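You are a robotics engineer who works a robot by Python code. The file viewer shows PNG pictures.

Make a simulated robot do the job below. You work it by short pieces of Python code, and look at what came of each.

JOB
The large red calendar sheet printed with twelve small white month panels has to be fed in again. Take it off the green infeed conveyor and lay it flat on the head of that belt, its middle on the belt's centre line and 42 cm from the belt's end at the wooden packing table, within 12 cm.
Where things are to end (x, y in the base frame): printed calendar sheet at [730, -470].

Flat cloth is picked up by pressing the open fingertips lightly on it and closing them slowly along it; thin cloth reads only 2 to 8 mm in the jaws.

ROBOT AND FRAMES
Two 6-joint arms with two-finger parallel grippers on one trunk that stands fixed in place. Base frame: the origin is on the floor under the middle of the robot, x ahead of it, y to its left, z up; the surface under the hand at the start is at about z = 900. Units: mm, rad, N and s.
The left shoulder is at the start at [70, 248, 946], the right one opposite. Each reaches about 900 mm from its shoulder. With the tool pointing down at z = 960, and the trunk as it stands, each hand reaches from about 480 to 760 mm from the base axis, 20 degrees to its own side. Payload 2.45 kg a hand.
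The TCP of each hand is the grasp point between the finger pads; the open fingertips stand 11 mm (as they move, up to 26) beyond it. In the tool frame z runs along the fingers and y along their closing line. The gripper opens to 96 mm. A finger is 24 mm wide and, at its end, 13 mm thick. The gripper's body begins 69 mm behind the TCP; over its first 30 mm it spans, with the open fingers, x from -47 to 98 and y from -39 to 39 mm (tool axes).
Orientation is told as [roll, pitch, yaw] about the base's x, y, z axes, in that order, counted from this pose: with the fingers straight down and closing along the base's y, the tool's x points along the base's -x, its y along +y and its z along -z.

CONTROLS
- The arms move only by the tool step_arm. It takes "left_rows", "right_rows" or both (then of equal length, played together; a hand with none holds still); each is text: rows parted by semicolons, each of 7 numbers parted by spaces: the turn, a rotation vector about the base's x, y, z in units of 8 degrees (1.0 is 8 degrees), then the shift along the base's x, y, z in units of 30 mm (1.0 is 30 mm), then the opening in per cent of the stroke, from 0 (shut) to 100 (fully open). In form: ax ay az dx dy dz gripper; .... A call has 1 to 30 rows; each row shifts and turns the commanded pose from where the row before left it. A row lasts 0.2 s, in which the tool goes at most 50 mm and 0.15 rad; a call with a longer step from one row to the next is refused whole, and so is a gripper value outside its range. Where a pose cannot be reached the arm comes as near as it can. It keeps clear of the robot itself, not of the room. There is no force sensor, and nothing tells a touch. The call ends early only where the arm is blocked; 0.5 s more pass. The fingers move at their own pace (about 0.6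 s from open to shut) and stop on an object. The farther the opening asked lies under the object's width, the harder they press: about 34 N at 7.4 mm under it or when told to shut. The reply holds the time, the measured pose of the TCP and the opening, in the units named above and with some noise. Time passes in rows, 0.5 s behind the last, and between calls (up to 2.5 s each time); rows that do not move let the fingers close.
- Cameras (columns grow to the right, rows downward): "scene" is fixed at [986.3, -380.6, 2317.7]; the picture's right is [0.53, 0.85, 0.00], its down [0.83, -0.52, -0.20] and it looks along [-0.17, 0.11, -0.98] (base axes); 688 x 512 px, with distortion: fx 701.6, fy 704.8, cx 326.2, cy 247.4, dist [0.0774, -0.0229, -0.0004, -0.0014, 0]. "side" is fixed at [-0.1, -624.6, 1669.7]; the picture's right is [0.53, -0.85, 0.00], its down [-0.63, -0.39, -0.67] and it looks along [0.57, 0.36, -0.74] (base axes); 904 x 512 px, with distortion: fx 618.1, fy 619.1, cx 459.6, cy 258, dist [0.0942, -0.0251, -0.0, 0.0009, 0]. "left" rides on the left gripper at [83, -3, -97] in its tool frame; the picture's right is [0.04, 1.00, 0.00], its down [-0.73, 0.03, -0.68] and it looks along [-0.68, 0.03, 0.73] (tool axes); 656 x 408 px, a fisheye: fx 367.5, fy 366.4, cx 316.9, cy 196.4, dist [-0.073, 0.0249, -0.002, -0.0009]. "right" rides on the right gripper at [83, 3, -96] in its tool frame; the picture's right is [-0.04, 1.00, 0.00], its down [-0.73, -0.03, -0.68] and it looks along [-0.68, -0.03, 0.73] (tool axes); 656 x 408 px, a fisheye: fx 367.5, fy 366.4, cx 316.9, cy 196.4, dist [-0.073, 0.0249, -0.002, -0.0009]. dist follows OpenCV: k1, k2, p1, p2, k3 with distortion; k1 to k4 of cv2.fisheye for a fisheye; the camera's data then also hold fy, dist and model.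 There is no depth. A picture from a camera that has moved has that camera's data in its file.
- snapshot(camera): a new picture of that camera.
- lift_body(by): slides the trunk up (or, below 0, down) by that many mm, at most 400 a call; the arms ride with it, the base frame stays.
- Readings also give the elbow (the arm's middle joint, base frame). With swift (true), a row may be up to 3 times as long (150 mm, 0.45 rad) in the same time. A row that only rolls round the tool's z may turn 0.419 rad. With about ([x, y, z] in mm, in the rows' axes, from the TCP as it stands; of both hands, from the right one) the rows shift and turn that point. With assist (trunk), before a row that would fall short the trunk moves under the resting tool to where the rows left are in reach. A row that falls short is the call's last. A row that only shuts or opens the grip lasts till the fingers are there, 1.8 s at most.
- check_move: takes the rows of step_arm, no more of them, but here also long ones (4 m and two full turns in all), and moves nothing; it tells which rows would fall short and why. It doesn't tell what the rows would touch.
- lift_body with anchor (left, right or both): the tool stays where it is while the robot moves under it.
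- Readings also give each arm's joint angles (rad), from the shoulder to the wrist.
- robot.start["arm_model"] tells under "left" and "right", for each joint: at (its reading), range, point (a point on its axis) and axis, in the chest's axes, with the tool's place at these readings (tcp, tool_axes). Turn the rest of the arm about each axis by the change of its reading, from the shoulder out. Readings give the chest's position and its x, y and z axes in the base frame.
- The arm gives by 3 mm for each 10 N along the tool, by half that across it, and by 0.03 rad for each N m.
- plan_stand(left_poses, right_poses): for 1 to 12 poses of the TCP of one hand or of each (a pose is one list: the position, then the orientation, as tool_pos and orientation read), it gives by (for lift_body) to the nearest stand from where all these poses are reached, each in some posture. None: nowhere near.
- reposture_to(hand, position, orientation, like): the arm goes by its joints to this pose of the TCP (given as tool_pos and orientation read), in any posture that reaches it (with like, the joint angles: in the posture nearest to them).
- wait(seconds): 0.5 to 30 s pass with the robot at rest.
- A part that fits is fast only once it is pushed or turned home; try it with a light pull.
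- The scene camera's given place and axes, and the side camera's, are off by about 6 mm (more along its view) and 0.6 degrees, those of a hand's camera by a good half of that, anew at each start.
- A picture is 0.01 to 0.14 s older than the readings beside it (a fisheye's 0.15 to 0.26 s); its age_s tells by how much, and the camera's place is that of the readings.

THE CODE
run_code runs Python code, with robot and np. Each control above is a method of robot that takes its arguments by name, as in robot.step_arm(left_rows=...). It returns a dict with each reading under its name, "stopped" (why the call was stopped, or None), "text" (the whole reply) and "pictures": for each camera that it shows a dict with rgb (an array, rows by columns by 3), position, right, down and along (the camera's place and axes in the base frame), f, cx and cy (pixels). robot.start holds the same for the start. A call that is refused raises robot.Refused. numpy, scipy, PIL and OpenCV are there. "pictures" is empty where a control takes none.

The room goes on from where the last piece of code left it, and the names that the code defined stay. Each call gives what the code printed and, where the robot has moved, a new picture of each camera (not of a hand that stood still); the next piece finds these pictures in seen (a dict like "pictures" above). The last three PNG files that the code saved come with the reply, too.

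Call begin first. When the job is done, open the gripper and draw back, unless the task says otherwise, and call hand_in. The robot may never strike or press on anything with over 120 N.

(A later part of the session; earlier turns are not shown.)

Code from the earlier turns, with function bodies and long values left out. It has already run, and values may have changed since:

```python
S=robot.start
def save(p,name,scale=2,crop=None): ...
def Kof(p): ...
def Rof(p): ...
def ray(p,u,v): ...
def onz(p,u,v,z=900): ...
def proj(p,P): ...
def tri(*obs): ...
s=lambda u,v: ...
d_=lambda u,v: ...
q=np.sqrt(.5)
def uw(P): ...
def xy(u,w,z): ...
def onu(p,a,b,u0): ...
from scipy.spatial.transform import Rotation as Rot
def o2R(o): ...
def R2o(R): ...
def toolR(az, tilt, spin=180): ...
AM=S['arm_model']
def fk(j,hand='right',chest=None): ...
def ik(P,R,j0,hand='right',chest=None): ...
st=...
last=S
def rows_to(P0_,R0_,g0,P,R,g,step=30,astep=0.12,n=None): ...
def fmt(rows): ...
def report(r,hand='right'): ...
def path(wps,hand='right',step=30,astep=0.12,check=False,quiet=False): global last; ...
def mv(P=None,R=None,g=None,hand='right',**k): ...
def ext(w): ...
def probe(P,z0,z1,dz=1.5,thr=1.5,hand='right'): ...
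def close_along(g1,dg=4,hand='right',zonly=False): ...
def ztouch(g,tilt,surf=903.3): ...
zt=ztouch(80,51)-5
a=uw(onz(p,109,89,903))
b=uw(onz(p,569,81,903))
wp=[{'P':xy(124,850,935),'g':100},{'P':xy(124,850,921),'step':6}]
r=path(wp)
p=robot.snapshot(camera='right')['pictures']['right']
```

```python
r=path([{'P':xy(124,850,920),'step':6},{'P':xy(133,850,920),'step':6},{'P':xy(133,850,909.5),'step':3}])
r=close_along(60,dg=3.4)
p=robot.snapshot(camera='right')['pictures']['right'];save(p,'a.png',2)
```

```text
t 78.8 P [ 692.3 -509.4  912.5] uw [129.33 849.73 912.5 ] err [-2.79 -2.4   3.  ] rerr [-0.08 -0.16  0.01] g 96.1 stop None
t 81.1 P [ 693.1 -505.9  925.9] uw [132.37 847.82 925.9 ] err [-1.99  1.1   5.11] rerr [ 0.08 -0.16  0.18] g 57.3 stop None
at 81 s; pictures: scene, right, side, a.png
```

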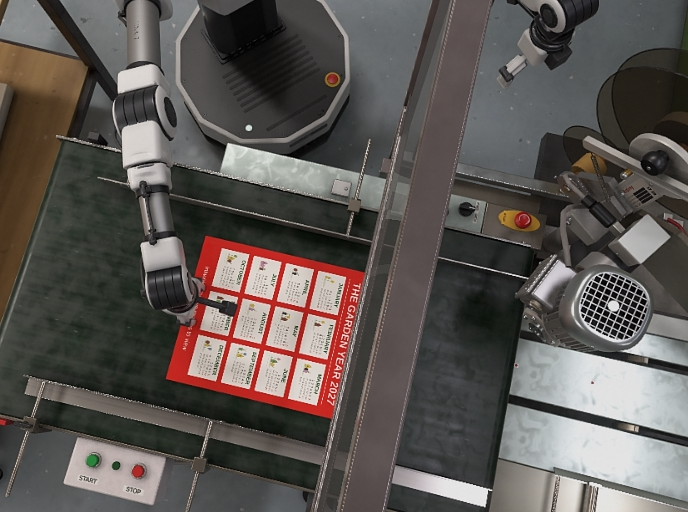

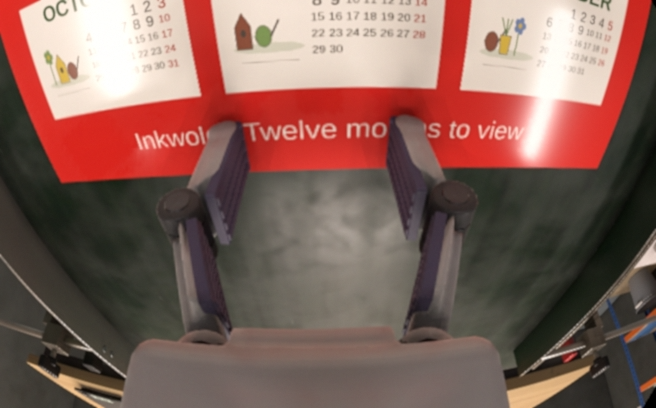

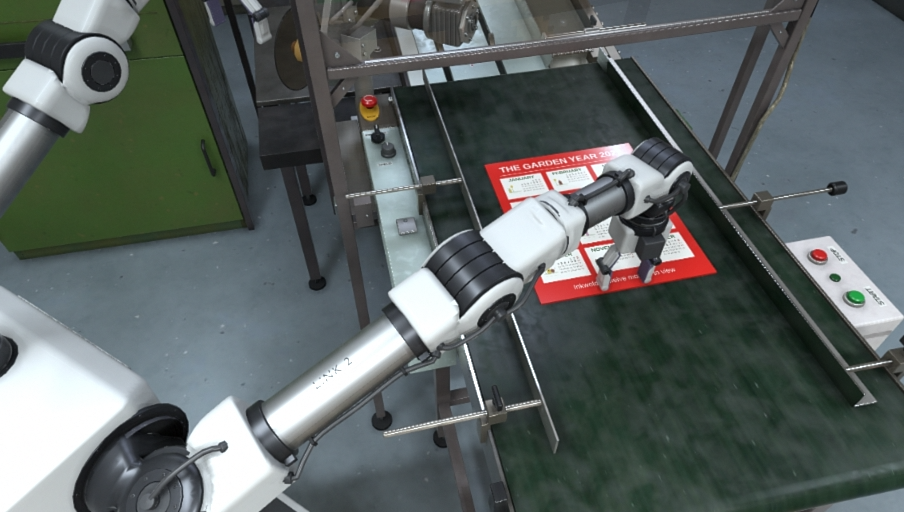

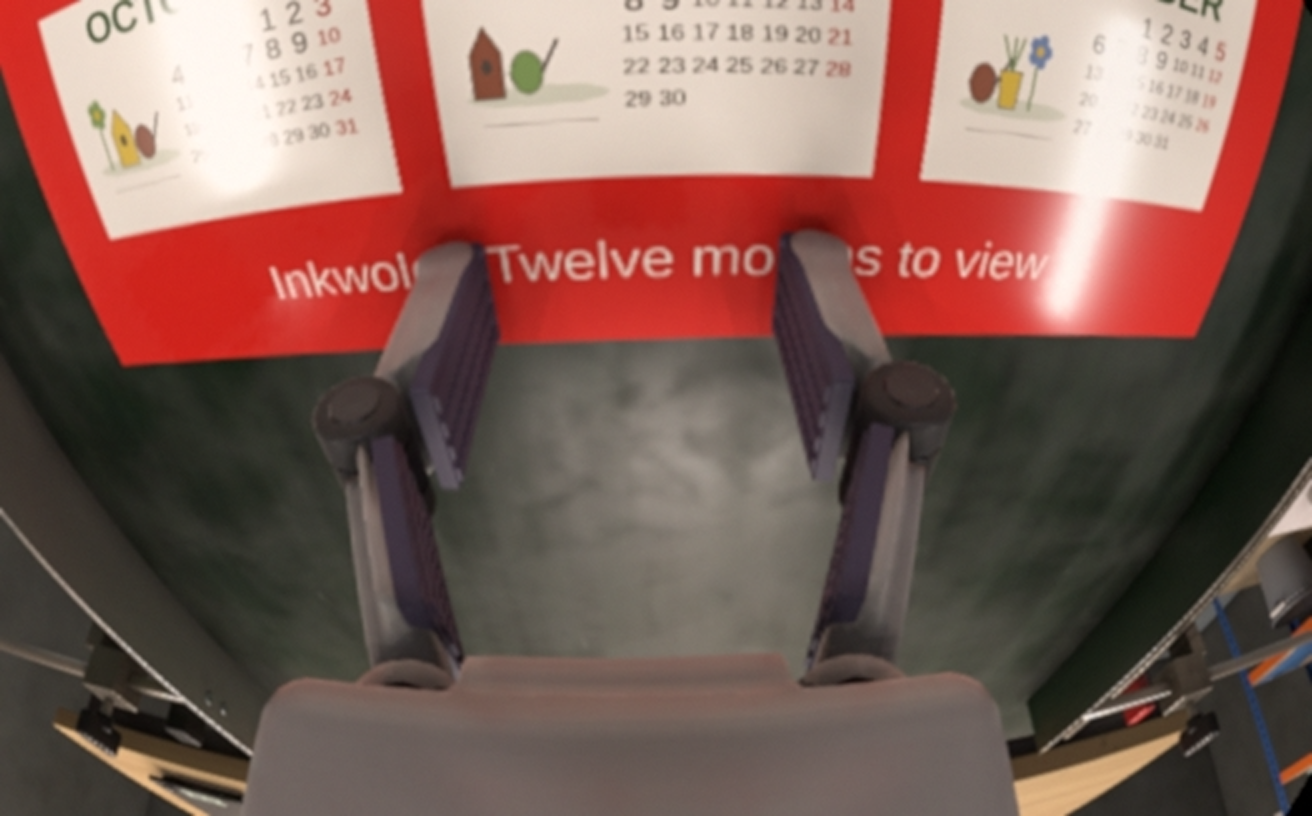

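```python
r=close_along(0,dg=4)
p0=robot.snapshot(camera='right')['pictures']['right']
r=path([{'P':xy(133,850,950),'step':10},{'P':xy(175,722,975),'g':100,'R':toolR(135,0)}])
print(r['right_joint angles'])
p=robot.snapshot(camera='right')['pictures']['right'];save(p0,'a.png',1.5)
```

```text
t 101.3 P [ 693.9 -508.2  928.9] uw [131.31 850.01 928.9 ] err [-1.19 -1.2   4.98] rerr [ 0.   -0.08  0.18] g 0.0 stop None
t 105.8 P [ 634.  -389.   974.6] uw [173.24 723.37 974.6 ] err [-0.27 -2.21 -0.4 ] rerr [-0.04  0.04 -0.09] g 95.9 stop None
[2.44, 0.274, 0.0, 1.206, -0.223, -1.216, 0.686]
at 106 s; pictures: scene, right, side, a.png
```

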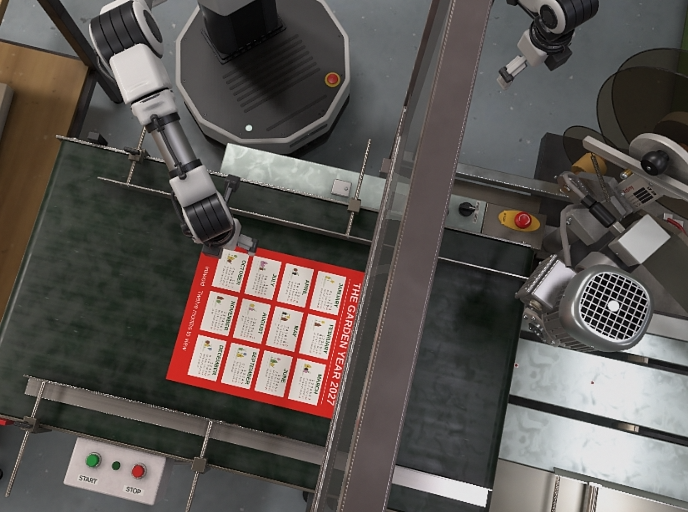

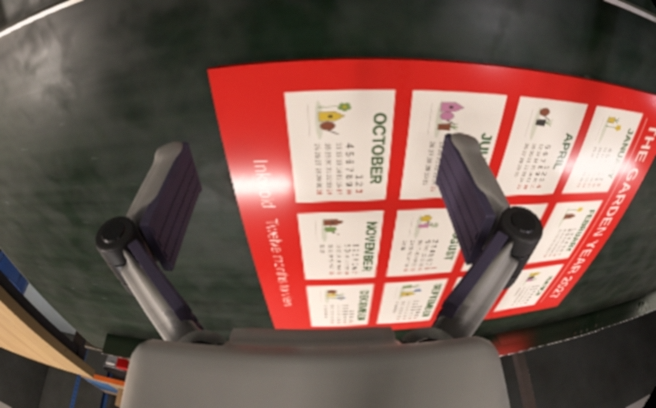

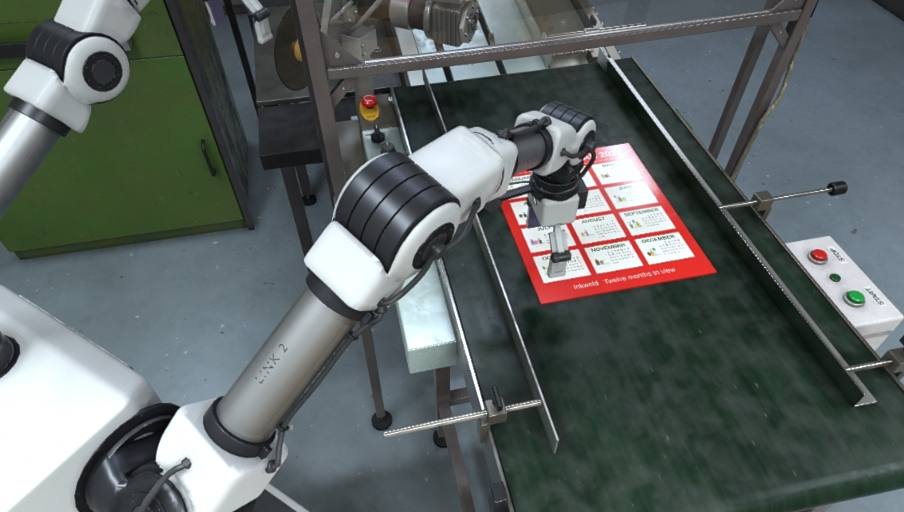

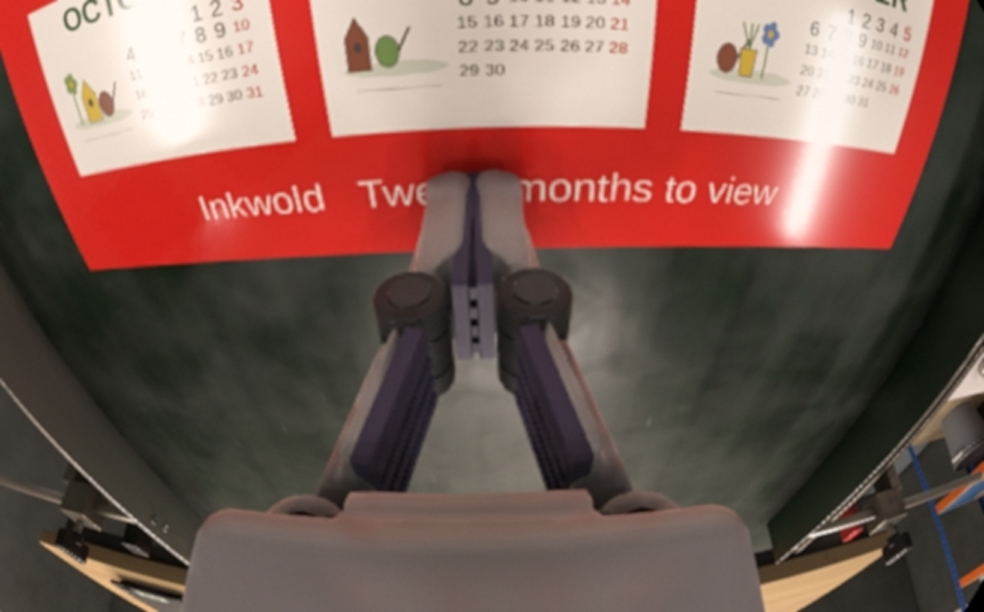

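```python
r=path([{'P':xy(182,722,925),'step':15},{'P':xy(182,722,911.5),'step':3}])
p0=robot.snapshot(camera='right')['pictures']['right']
r=close_along(50,dg=3.4)
p=robot.snapshot(camera='right')['pictures']['right']
r=close_along(0,dg=3.4)
p2=robot.snapshot(camera='right')['pictures']['right']
r=mv(xy(182,722,945),step=8)
save(p0,'a.png',1.5);save(p,'b.png',1.5);save(p2,'c.png',1.5)
```

```text
t 107.8 P [ 638.1 -383.2  914.6] uw [180.24 722.17 914.6 ] err [-1.12 -1.36  3.1 ] rerr [-0.04  0.04 -0.09] g 95.9 stop None
t 111.8 P [ 638.  -382.9  928.4] uw [180.38 721.89 928.4 ] err [-1.22 -1.06  4.09] rerr [ 0.    0.08 -0.09] g 48.3 stop None
t 150.0 P [ 638.6 -383.3  928.3] uw [180.52 722.59 928.3 ] err [-0.62 -1.46  2.38] rerr [-0.04  0.04 -0.09] g 0.0 stop None
t 150.9 P [ 638.  -383.7  947.7] uw [179.82 722.45 947.7 ] err [-1.22 -1.86  2.7 ] rerr [ 0.04 -0.04 -0.09] g 0.0 stop None
at 151 s; pictures: scene, right, side, a.png, b.png, c.png
```

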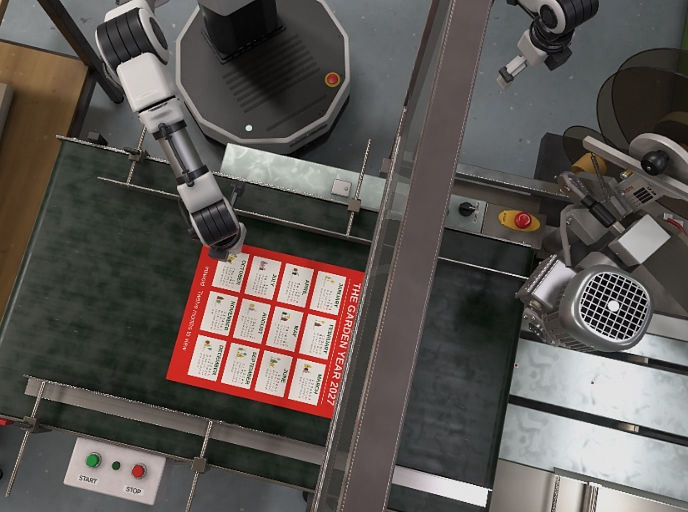

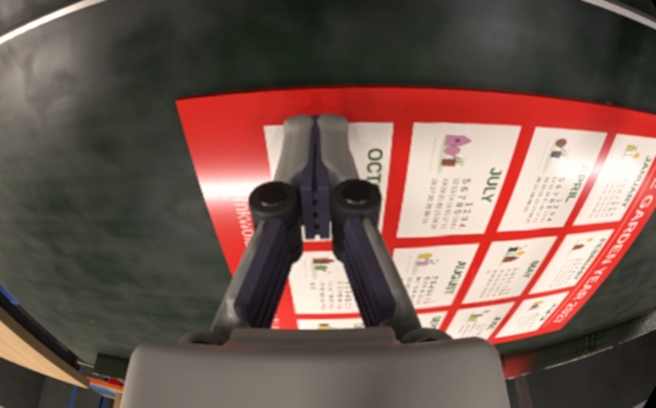

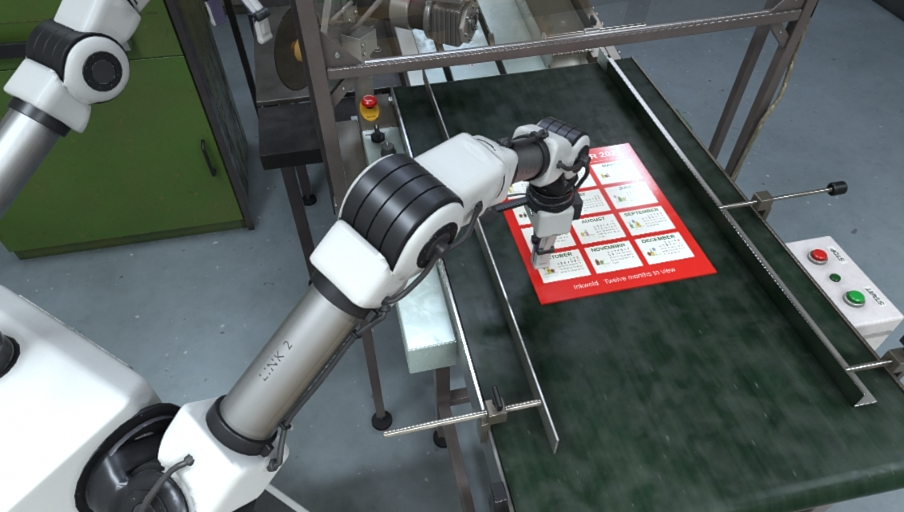

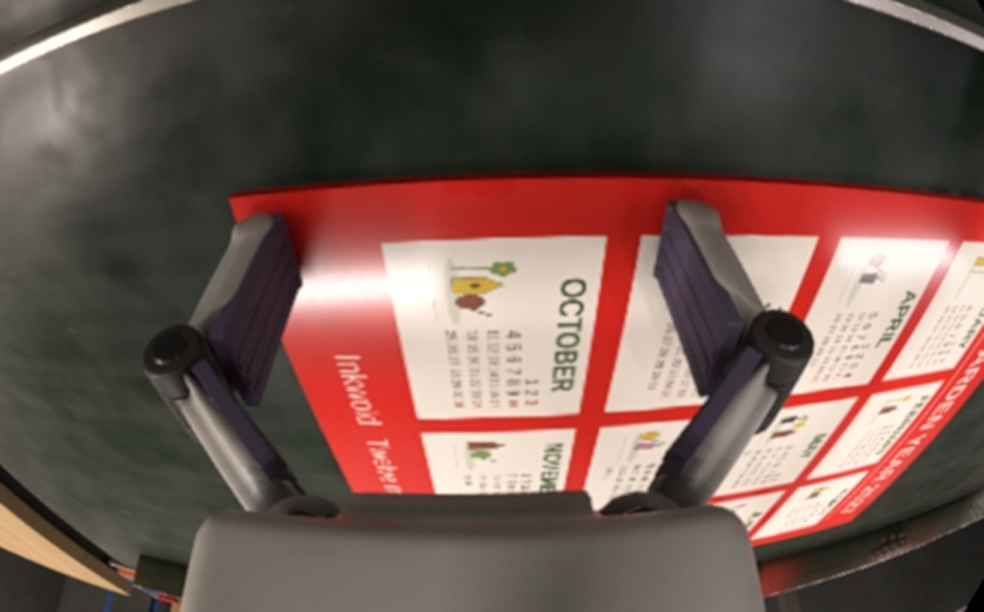

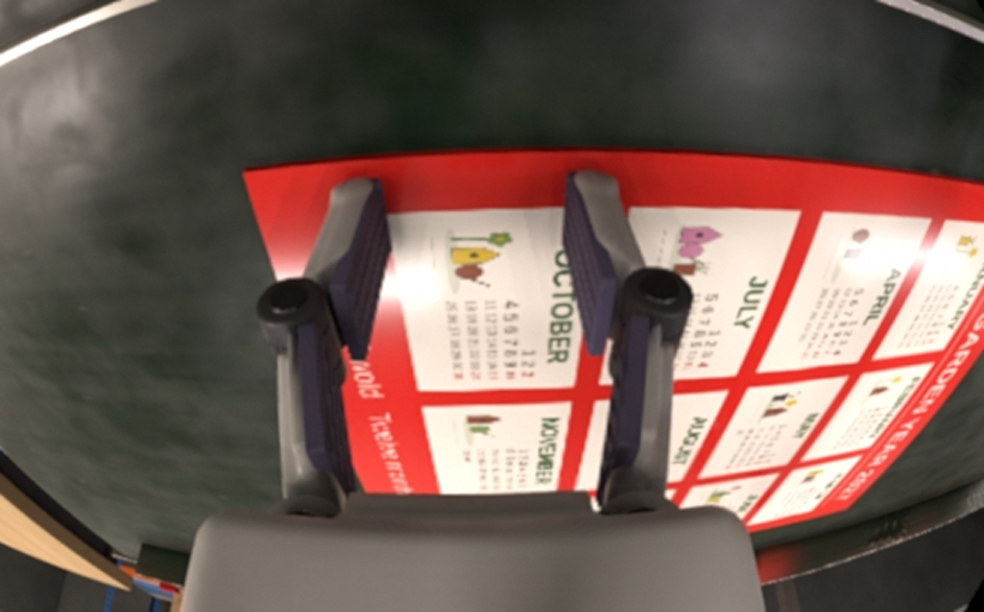

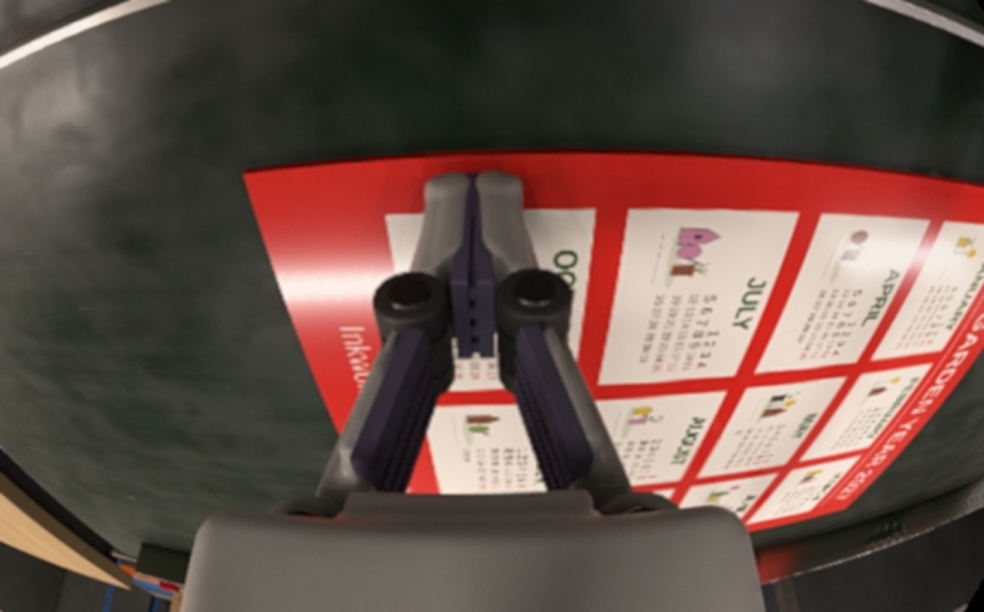

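```python
r=path([{'P':xy(150,740,1000),'g':100},{'P':xy(-40,760,1060),'R':toolR(45,0)}])
pA=robot.snapshot(camera='right')['pictures']['right']
r=path([{'P':xy(-170,720,1060),'R':toolR(45,0)}])
pB=robot.snapshot(camera='right')['pictures']['right']
save(pA,'a.png',2);save(pB,'b.png',2)
```

```text
t 154.7 P [ 507.8 -570.1 1060.7] uw [ -44.05  762.19 1060.7 ] err [-1.32 -4.41  0.7 ] rerr [ 0.12  0.28 -0.22] g 96.3 stop None
t 155.8 P [ 450.5 -600.7 1061.5] uw [-106.21  743.31 1061.5 ] err [61.59 28.63  1.5 ] rerr [ 0.12  0.28 -0.1 ] g 96.3 stop None
at 156 s; pictures: scene, right, side, a.png, b.png
```

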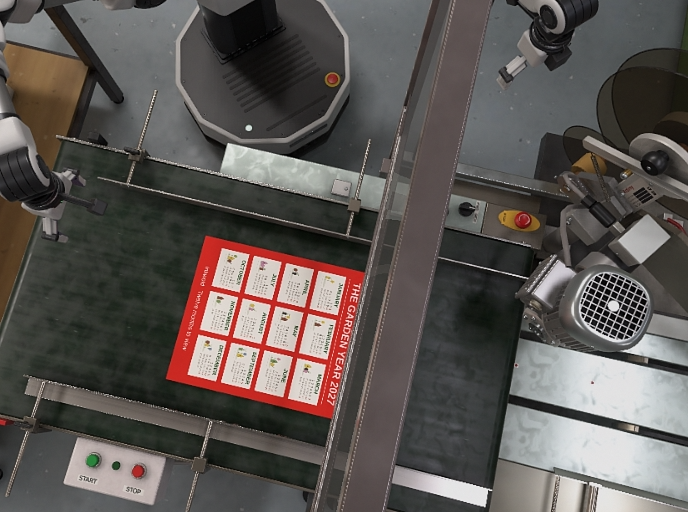

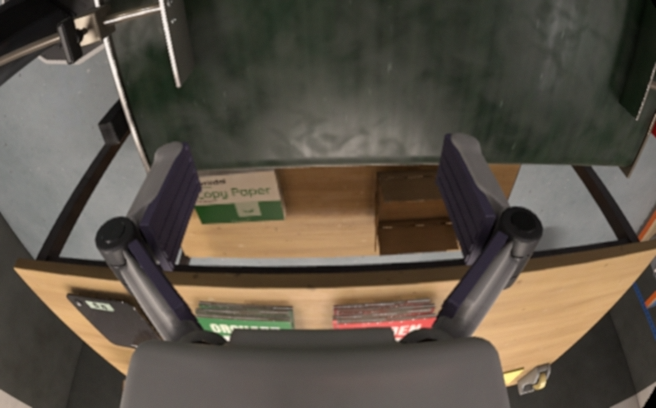

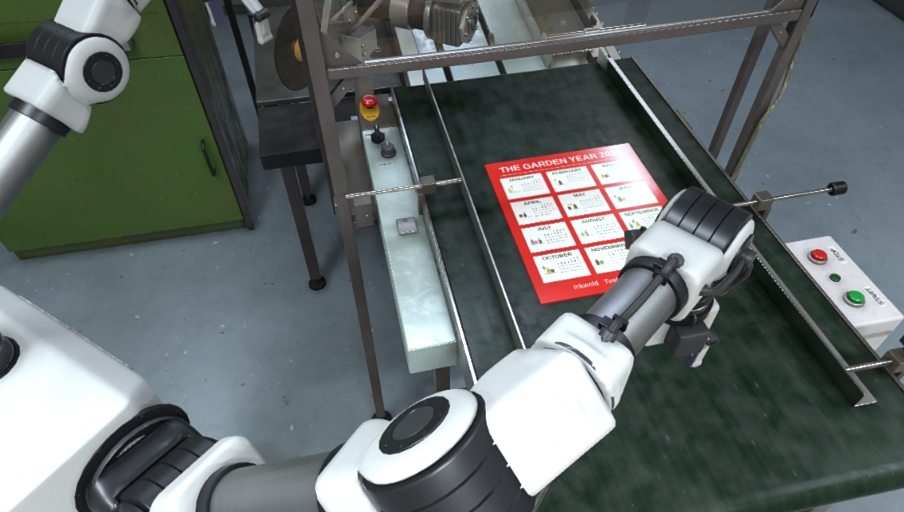

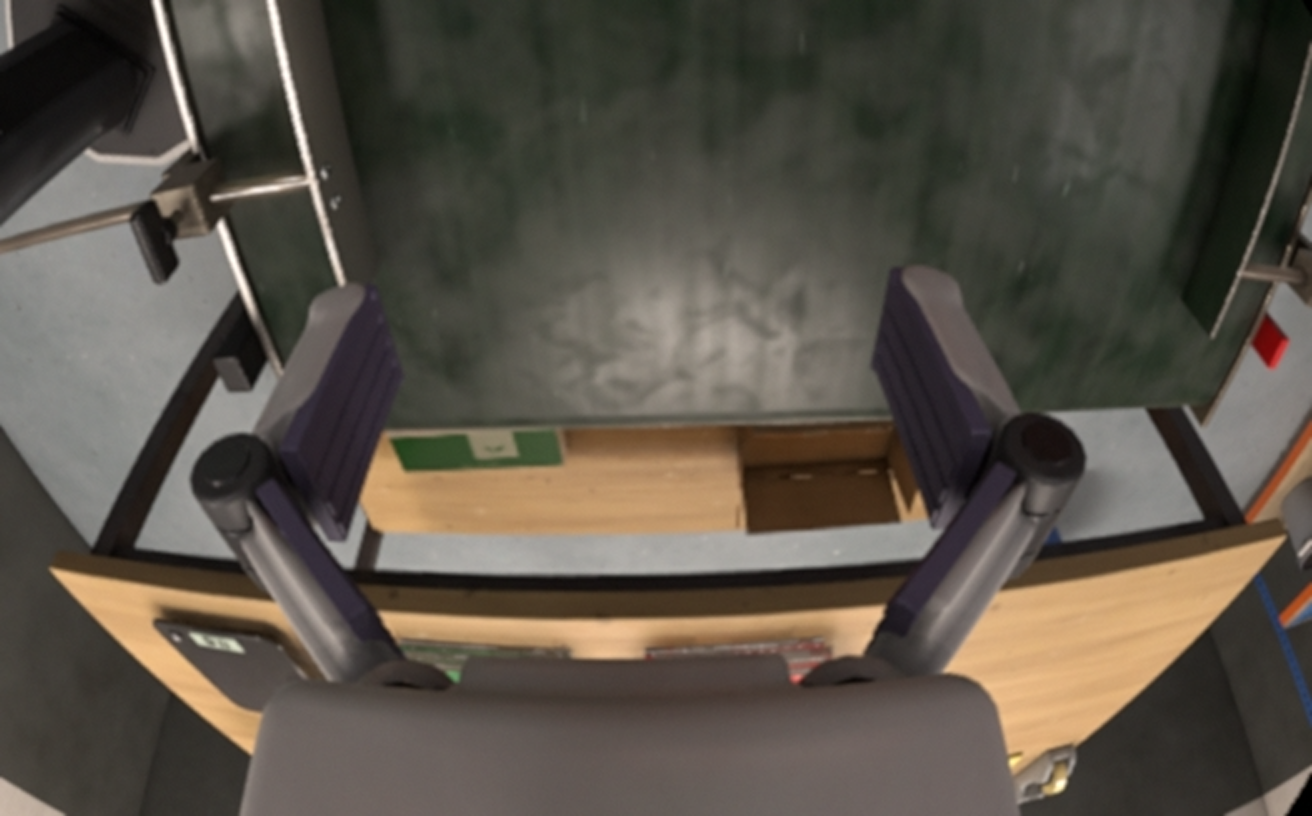

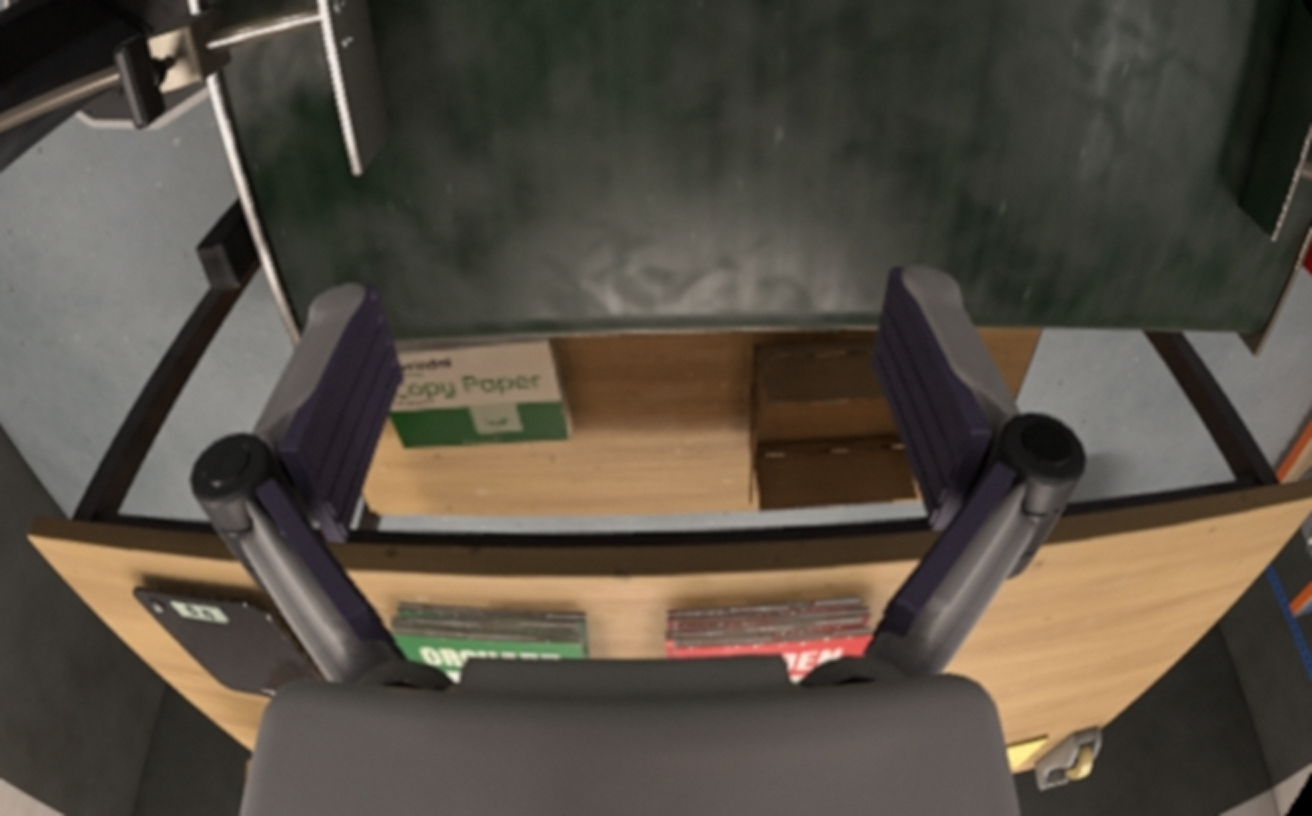

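```python
print(last['text'])
A=lambda u,v:(pA,(u+.5)/2-.5,(v+.5)/2-.5);B=lambda u,v:(pB,(u+.5)/2-.5,(v+.5)/2-.5)
def T(*o): X,e=tri(*o);return uw(X),e
print('table near corner',T(A(52,570),B(28,538)))
print('green stack',T(A(570,655),B(586,618)))
print('red stack',T(A(645,655),B(668,615)))
for u,v in [(420,340),(650,330),(850,326),(1250,333),(300,340)]: print('belt end',uw(onz(*B(u,v),895)))
print('rail end',uw(onz(*B(357,174),930)),uw(onz(*B(1275,238),930)))
for z in (760,800,850,900): print(z,uw(onz(*B(28,538),z)),uw(onz(*A(52,570),z)),uw(onz(*B(630,575),z)),uw(onz(*A(630,618),z)))
```

```text
time_s: 155.8
left_tool_pos: [681.8, 247.2, 1125.3]
left_orientation: [0.0, 0.004, 0.0]
left_gripper_width: 96.2
left_joint angles: [2.171, 0.002, 0.0, 0.23, 0.0, -1.941, -0.002]
left_elbow: [396.9, 248.7, 1195.9]
right_tool_pos: [450.5, -600.7, 1061.5]
right_orientation: [-0.005, -0.002, -2.358]
right_gripper_width: 96.3
right_joint angles: [2.972, 0.824, 0.0, 1.339, -0.81, -1.56, 2.189]
right_elbow: [144.7, -523.6, 1253.9]
right hand out of reach, approached as far as the arm can: row 3 (row 3: joint 1 at its end (1 is at the shoulder); short by 15.0 mm and 0.0 rad)
right joints allow a turn about the tool's z of: [0.698, -5.061]
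trunk travel left (down, up): [-490.0, 350.0]
chest position: [3.0, -0.2, 1005.7]
chest axes: [[1.0, 0.0002, -0.0041], [-0.0002, 1.0, 0.0013], [0.0041, -0.0013, 1.0]]
table near corner (array([-477.94,   80.67,  868.62]), [2.3, 2.3])
green stack (array([-518.47,  686.43,  880.12]), [1.0, 1.0])
red stack (array([-496.29,  749.9 ,  891.29]), [0.5, 0.5])
belt end [-230.56  634.41  895.  ]
belt end [-230.21  744.11  895.  ]
belt end [-230.27  838.29  895.  ]
belt end [-232.71 1127.12  895.  ]
belt end [-226.11  568.79  895.  ]
rail end [-124.38  641.23  930.  ] [-143.36 1061.22  930.  ]
760 [-651.76 -175.64  760.  ] [-667.91 -168.61  760.  ] [-643.7   714.61  760.  ] [-665.09  728.25  760.  ]
800 [-588.84  -83.32  800.  ] [-596.7  -74.7  800. ] [-581.58  717.8   800.  ] [-594.17  731.98  800.  ]
850 [-510.19   32.07  850.  ] [-507.69   42.68  850.  ] [-503.94  721.8   850.  ] [-505.52  736.63  850.  ]
900 [-431.54  147.46  900.  ] [-418.69  160.07  900.  ] [-426.3  725.8  900. ] [-416.86  741.29  900.  ]
at 156 s; pictures: none, as the robot has not moved
```

```python
st['right']['P']=np.array(last['right_tool_pos'],float)
rng=np.random.default_rng(0)
def allik(P,R,ch,n=14):
    sols=[];rg=np.array(AM['right']['range'])
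    for k in range(n):
        j0=rg[:,0]+(rg[:,1]-rg[:,0])*rng.random(7);j0[0]=rng.uniform(.5,2.9);j0[1]=rng.uniform(0,1.5);j0[3]=rng.uniform(.5,2)
        j,e=ik(P,R,j0,chest=ch)
        if e<.5 and not any(np.abs(j-s_).max()<.05 for s_ in sols): sols.append(j)
    return sols
ch0=np.array(S['chest position'])
for dz in (60,200,350):
  ch=ch0+[0,0,dz]
  for az in (-15,5):
    for spin in (90,-90):
      R=toolR(az,90,spin)
      for j in allik(xy(-280,725,901),R,ch):
        pts=fk(j,chest=ch)[2]
        print(dz,az,spin,'camside',uw(R[:,0]),j,'elbow',uw(pts[3]).round(),'wrist',uw(pts[5]).round())
```

```text
350 -15 90 camside [-0.87  0.5  -0.  ] [ 2.27  2.06  0.    1.38  1.27 -0.94  1.59] elbow [-442.  377. 1158.] wrist [-383.  546.  901.]
350 -15 90 camside [-0.87  0.5  -0.  ] [ 1.1   1.08  0.    1.38  2.41 -1.89  1.84] elbow [-258.  561. 1187.] wrist [-383.  546.  901.]
350 -15 90 camside [-0.87  0.5  -0.  ] [ 1.1   1.08  0.    1.38 -0.73  1.89 -1.3 ] elbow [-258.  561. 1187.] wrist [-383.  546.  901.]
350 -15 90 camside [-0.87  0.5  -0.  ] [ 2.27  2.06  0.    1.38 -1.87  0.94 -1.56] elbow [-442.  377. 1158.] wrist [-383.  546.  901.]
350 -15 -90 camside [ 0.87 -0.5  -0.  ] [ 1.1   1.08  0.    1.38 -0.73  1.89  1.84] elbow [-258.  561. 1187.] wrist [-383.  546.  901.]
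350 -15 -90 camside [ 0.87 -0.5  -0.  ] [ 2.27  2.06  0.    1.38  1.27 -0.94 -1.56] elbow [-442.  377. 1158.] wrist [-383.  546.  901.]
350 -15 -90 camside [ 0.87 -0.5  -0.  ] [ 2.27  2.06  0.    1.38 -1.87  0.94  1.59] elbow [-442.  377. 1158.] wrist [-383.  546.  901.]
350 5 90 camside [-0.64  0.77 -0.  ] [ 0.92  1.06  0.    1.07  2.23 -1.97  2.  ] elbow [-267.  547. 1159.] wrist [-438.  592.  901.]
350 5 90 camside [-0.64  0.77 -0.  ] [ 2.42  2.08  0.    1.07 -2.5   1.08 -1.03] elbow [-427.  387. 1137.] wrist [-438.  592.  901.]
350 5 90 camside [-0.64  0.77 -0.  ] [ 0.92  1.06  0.    1.07 -0.91  1.97 -1.14] elbow [-267.  547. 1159.] wrist [-438.  592.  901.]
350 5 90 camside [-0.64  0.77 -0.  ] [ 2.42  2.08  0.    1.07  0.64 -1.08  2.11] elbow [-427.  387. 1137.] wrist [-438.  592.  901.]
350 5 -90 camside [ 0.64 -0.77 -0.  ] [ 2.42  2.08  0.    1.07  0.64 -1.09 -1.03] elbow [-427.  387. 1137.] wrist [-438.  592.  901.]
350 5 -90 camside [ 0.64 -0.77 -0.  ] [ 0.92  1.06  0.    1.07 -0.91  1.96  2.  ] elbow [-267.  547. 1159.] wrist [-438.  592.  901.]
350 5 -90 camside [ 0.64 -0.77 -0.  ] [ 0.92  1.06  0.    1.07  2.23 -1.97 -1.14] elbow [-267.  547. 1159.] wrist [-438.  592.  901.]
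350 5 -90 camside [ 0.64 -0.77 -0.  ] [ 2.42  2.08  0.    1.07 -2.5   1.09  2.12] elbow [-427.  387. 1137.] wrist [-438.  592.  901.]
at 156 s; pictures: none, as the robot has not moved
```

```python
RG=np.array(AM['right']['range'])
def margin(j): return np.min(np.minimum(j-RG[:,0],RG[:,1]-j)[[0,1,3,4,5,6]])
for dz in (260,310,360,400):
  ch=ch0+[0,0,dz]
  for w in (740,800,850):
    out=[]
    for az in (-20,-10,0,10,20):
      R=toolR(az,90,90)
      j,e=ik(xy(-285,w,901),R,[1.1,1.0,0,1.2,-.8,1.8,-1.2],chest=ch)
      out.append('az%d e%.0f j2 %.2f j4 %.2f j6 %.2f'%(az,e,j[1],j[3],j[5]))
    print(dz,w,' | '.join(out))
```

```text
260 740 az-20 e22 j2 1.57 j4 1.57 j6 1.48 | az-10 e19 j2 1.57 j4 1.44 j6 1.47 | az0 e12 j2 1.57 j4 1.32 j6 1.48 | az10 e2 j2 1.57 j4 1.21 j6 1.50 | az20 e0 j2 1.34 j4 1.03 j6 1.83
260 800 az-20 e10 j2 1.57 j4 1.43 j6 1.27 | az-10 e5 j2 1.57 j4 1.31 j6 1.27 | az0 e0 j2 1.41 j4 1.17 j6 1.50 | az10 e0 j2 1.27 j4 0.95 j6 1.73 | az20 e0 j2 1.16 j4 0.65 j6 1.90
260 850 az-20 e0 j2 1.39 j4 1.29 j6 1.29 | az-10 e0 j2 1.31 j4 1.13 j6 1.43 | az0 e0 j2 1.22 j4 0.92 j6 1.59 | az10 e0 j2 1.13 j4 0.58 j6 1.73 | az20 e13 j2 1.09 j4 0.18 j6 1.73
310 740 az-20 e0 j2 1.29 j4 1.52 j6 1.70 | az-10 e0 j2 1.28 j4 1.40 j6 1.73 | az0 e0 j2 1.23 j4 1.24 j6 1.81 | az10 e0 j2 1.18 j4 1.06 j6 1.91 | az20 e1 j2 1.12 j4 0.83 j6 2.01
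310 800 az-20 e0 j2 1.20 j4 1.33 j6 1.61 | az-10 e0 j2 1.18 j4 1.18 j6 1.67 | az0 e0 j2 1.14 j4 0.99 j6 1.75 | az10 e0 j2 1.08 j4 0.73 j6 1.84 | az20 e4 j2 1.02 j4 0.18 j6 1.80
310 850 az-20 e0 j2 1.12 j4 1.13 j6 1.52 | az-10 e0 j2 1.09 j4 0.94 j6 1.59 | az0 e0 j2 1.05 j4 0.67 j6 1.66 | az10 e7 j2 1.01 j4 0.18 j6 1.60 | az20 e29 j2 1.03 j4 0.18 j6 1.67
360 740 az-20 e0 j2 1.03 j4 1.35 j6 1.86 | az-10 e0 j2 1.03 j4 1.22 j6 1.89 | az0 e0 j2 1.02 j4 1.05 j6 1.92 | az10 e0 j2 1.00 j4 0.83 j6 1.97 | az20 e0 j2 0.96 j4 0.46 j6 1.97
360 800 az-20 e0 j2 1.00 j4 1.14 j6 1.70 | az-10 e0 j2 0.99 j4 0.98 j6 1.73 | az0 e0 j2 0.97 j4 0.73 j6 1.77 | az10 e2 j2 0.93 j4 0.18 j6 1.67 | az20 e22 j2 0.96 j4 0.18 j6 1.73
360 850 az-20 e0 j2 0.96 j4 0.91 j6 1.54 | az-10 e0 j2 0.95 j4 0.67 j6 1.57 | az0 e5 j2 0.92 j4 0.18 j6 1.47 | az10 e26 j2 0.95 j4 0.18 j6 1.54 | az20 e47 j2 0.98 j4 0.18 j6 1.60
400 740 az-20 e0 j2 0.89 j4 1.19 j6 1.86 | az-10 e0 j2 0.90 j4 1.04 j6 1.88 | az0 e0 j2 0.90 j4 0.84 j6 1.90 | az10 e0 j2 0.89 j4 0.52 j6 1.88 | az20 e12 j2 0.89 j4 0.18 j6 1.81
400 800 az-20 e0 j2 0.88 j4 0.96 j6 1.67 | az-10 e0 j2 0.88 j4 0.75 j6 1.68 | az0 e0 j2 0.86 j4 0.28 j6 1.59 | az10 e19 j2 0.89 j4 0.18 j6 1.61 | az20 e39 j2 0.92 j4 0.18 j6 1.67
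400 850 az-20 e0 j2 0.85 j4 0.65 j6 1.47 | az-10 e3 j2 0.85 j4 0.18 j6 1.34 | az0 e22 j2 0.88 j4 0.18 j6 1.41 | az10 e42 j2 0.91 j4 0.18 j6 1.48 | az20 e62 j2 0.94 j4 0.18 j6 1.55
at 156 s; pictures: none, as the robot has not moved
```

```python
wp=[{'P':xy(130,835,1000),'R':toolR(45,0)}]
path(wp,check=True);r=path(wp)
r=robot.lift_body(by=240,anchor='both');last=r;print(r['text'])
pC=robot.snapshot(camera='right')['pictures']['right'];save(pC,'a.png',2)
```

```text
every row is in reach
t 158.5 P [ 684.5 -496.4 1001.3] uw [ 133.01  835.02 1001.3 ] err [2.14 2.11 1.3 ] rerr [-0.04  0.28 -0.05] g 96.3 stop None
time_s: 162.8
left_tool_pos: [680.3, 248.1, 1125.2]
left_orientation: [0.002, 0.003, 0.0]
left_gripper_width: 96.2
left_joint angles: [2.241, 0.0, 0.0, 1.161, 0.0, -1.079, 0.0]
left_elbow: [385.0, 246.4, 1453.7]
right_tool_pos: [681.2, -495.7, 998.4]
right_orientation: [-0.003, -0.004, -2.359]
right_gripper_width: 96.3
right_joint angles: [1.908, 0.415, 0.0, 0.806, -0.152, -1.079, 2.035]
right_elbow: [404.8, -398.2, 1328.6]
trunk travel left (down, up): [-730.0, 110.0]
chest position: [5.1, -0.9, 1245.8]
chest axes: [[1.0, 0.0, -0.005], [0.0, 1.0, 0.001], [0.005, -0.001, 1.0]]
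at 163 s; pictures: scene, right, side, a.png
```

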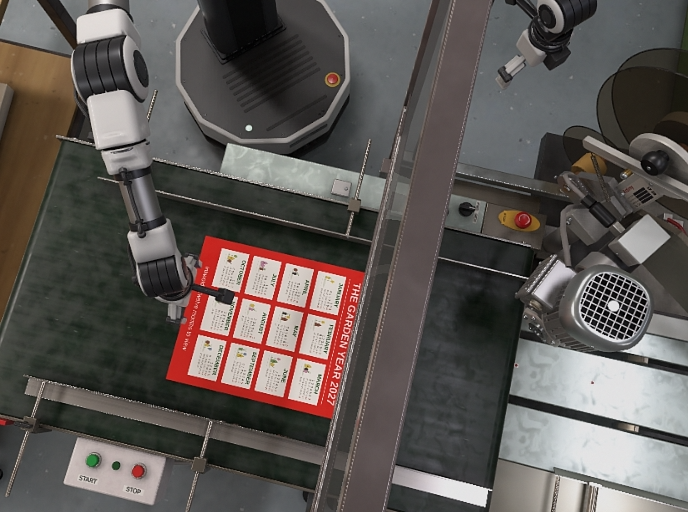

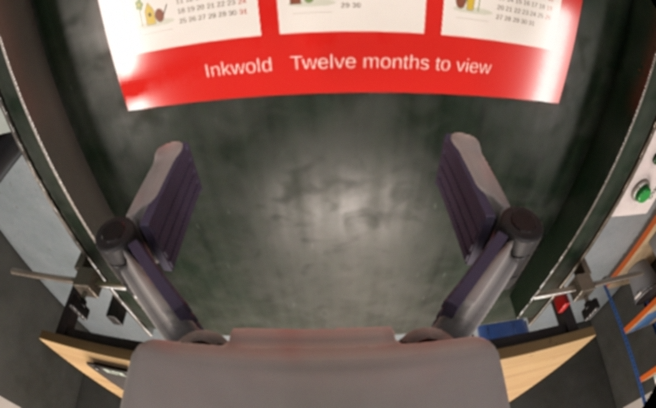

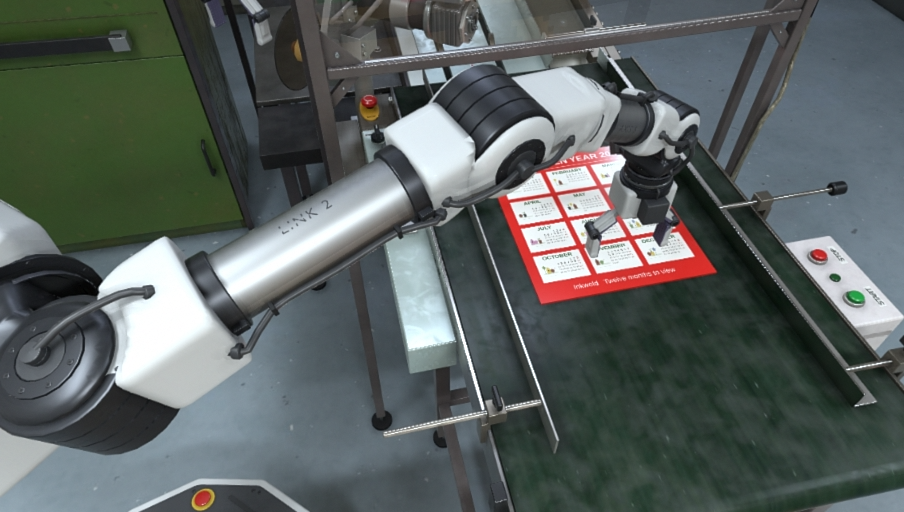

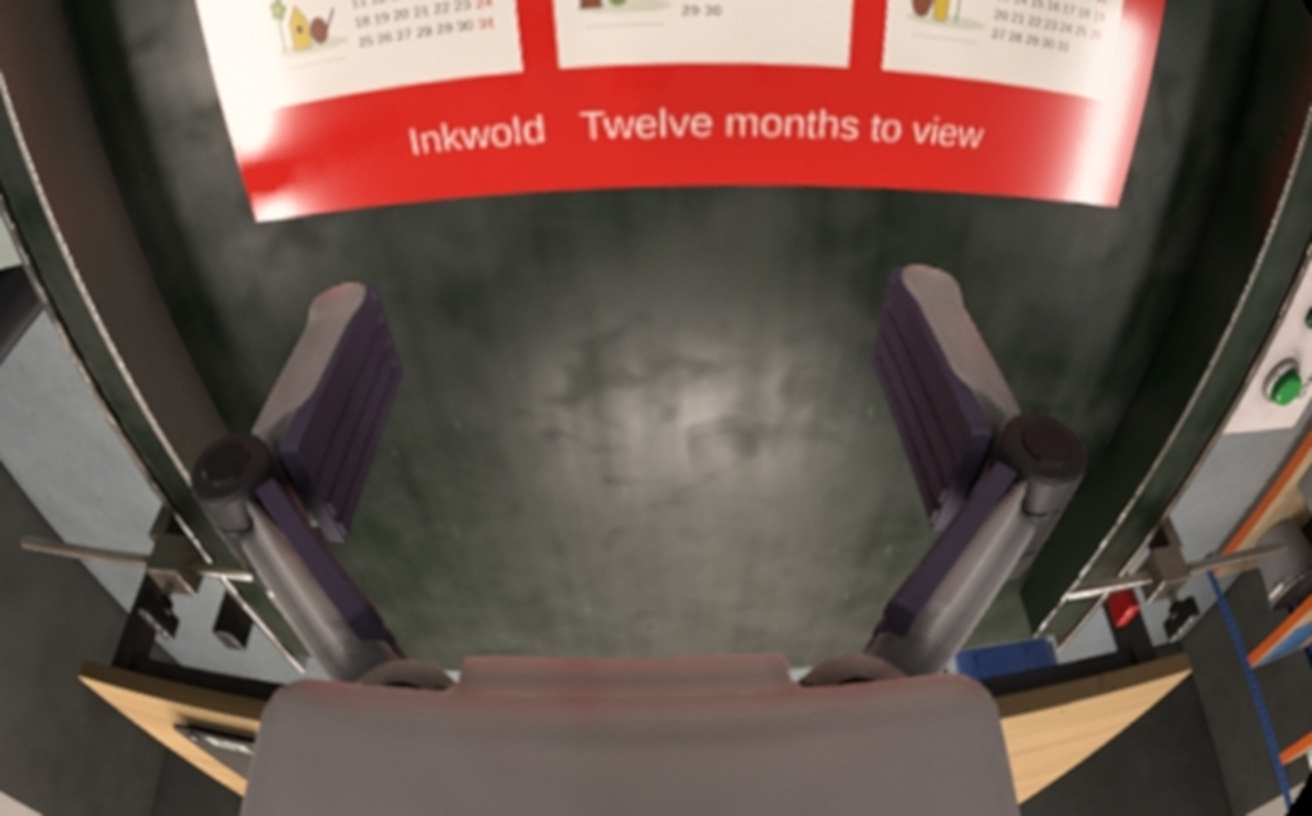

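```python
C=lambda u,v:(pC,(u+.5)/2-.5,(v+.5)/2-.5)
print('table near corner',T(A(52,570),B(28,538),C(80,677)))
print('table far corner',T(A(1286,538),C(1191,671)))
print('sheet',uw(onz(*C(256,222),903)),uw(onz(*C(1118,207),903)))
st['right']['P']=xy(130,835,1000)
wp=[{'P':xy(150,840,935),'g':90},{'P':xy(150,840,ztouch(90,0)-3.5),'step':5}]
path(wp,check=True);r=path(wp)
wp=[{'P':xy(-50,825,ztouch(90,0)-3.5),'step':10}]
path(wp,check=True);r=path(wp)
r=mv(xy(-50,825,945),step=10)
```

```text
table near corner (array([-479.51,   80.28,  866.99]), [1.0, 3.7, 3.1])
table far corner (array([-473.9 , 1477.21,  876.02]), [0.7, 0.7])
sheet [117.39 706.53 903.  ] [ 117.06 1002.44  903.  ]
every row is in reach
t 164.7 P [ 700.2 -484.2  917.6] uw [152.74 837.5  917.6 ] err [0.16 3.7  2.98] rerr [-0.16  0.08 -0.05] g 86.8 stop None
every row is in reach
t 169.3 P [ 546.9 -616.5  915.7] uw [-49.21 822.65 915.7 ] err [-1.11  2.22  1.08] rerr [ 0.24 -0.08  0.24] g 86.1 stop None
t 170.6 P [ 548.6 -614.7  944.2] uw [-46.74 822.58 944.2 ] err [ 0.59  4.02 -0.8 ] rerr [0.32 0.16 0.13] g 86.1 stop None
at 171 s; pictures: scene, right, side
```

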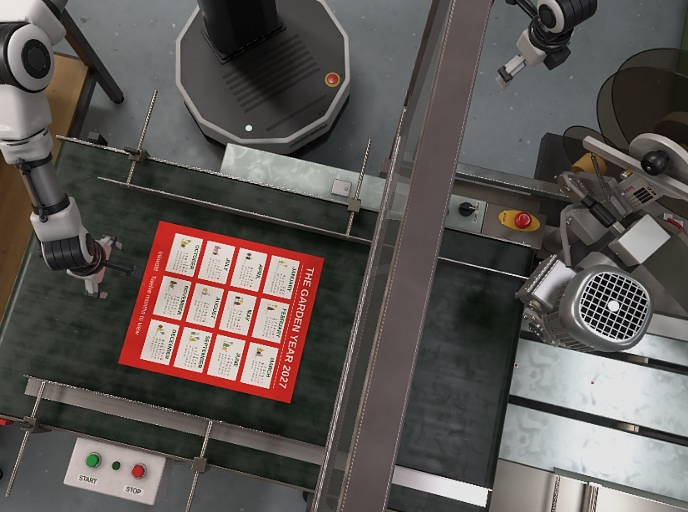

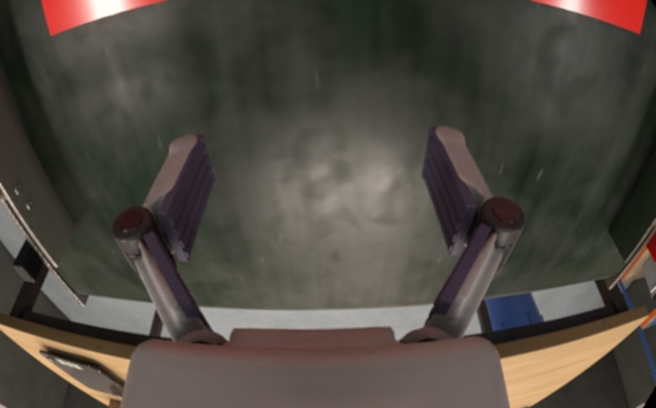

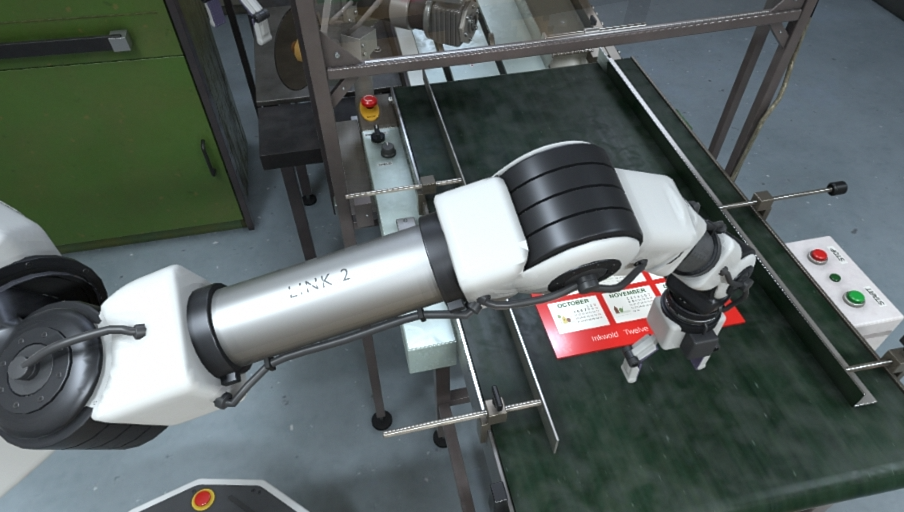

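```python
p=seen['right'];print(uw(onz(p,51,36,903)),uw(onz(p,641,34,903)))
W=np.array([q,-q,0]);U=np.array([q,q,0])
def rot(ax,deg): return Rot.from_rotvec(np.array(ax)*np.radians(deg)).as_matrix()
Re=rot(W,2.0)@toolR(135,0)
print('finger dirs',uw(Re[:,1]))
wp=[{'P':xy(20,830,970),'g':100},{'P':xy(62,845,945),'R':Re}]
path(wp,check=True);r=path(wp)
p=robot.snapshot(camera='right')['pictures']['right'];save(p,'a.png',2)
```

```text
[ 14.94 698.21 903.  ] [ 17.04 993.77 903.  ]
finger dirs [1.   0.   0.03]
every row is in reach
t 175.1 P [ 641.9 -549.9  945.3] uw [ 65.05 842.73 945.3 ] err [0.55 3.76 0.3 ] rerr [-0.28 -0.21  0.14] g 95.9 stop None
at 175 s; pictures: scene, right, side, a.png
```

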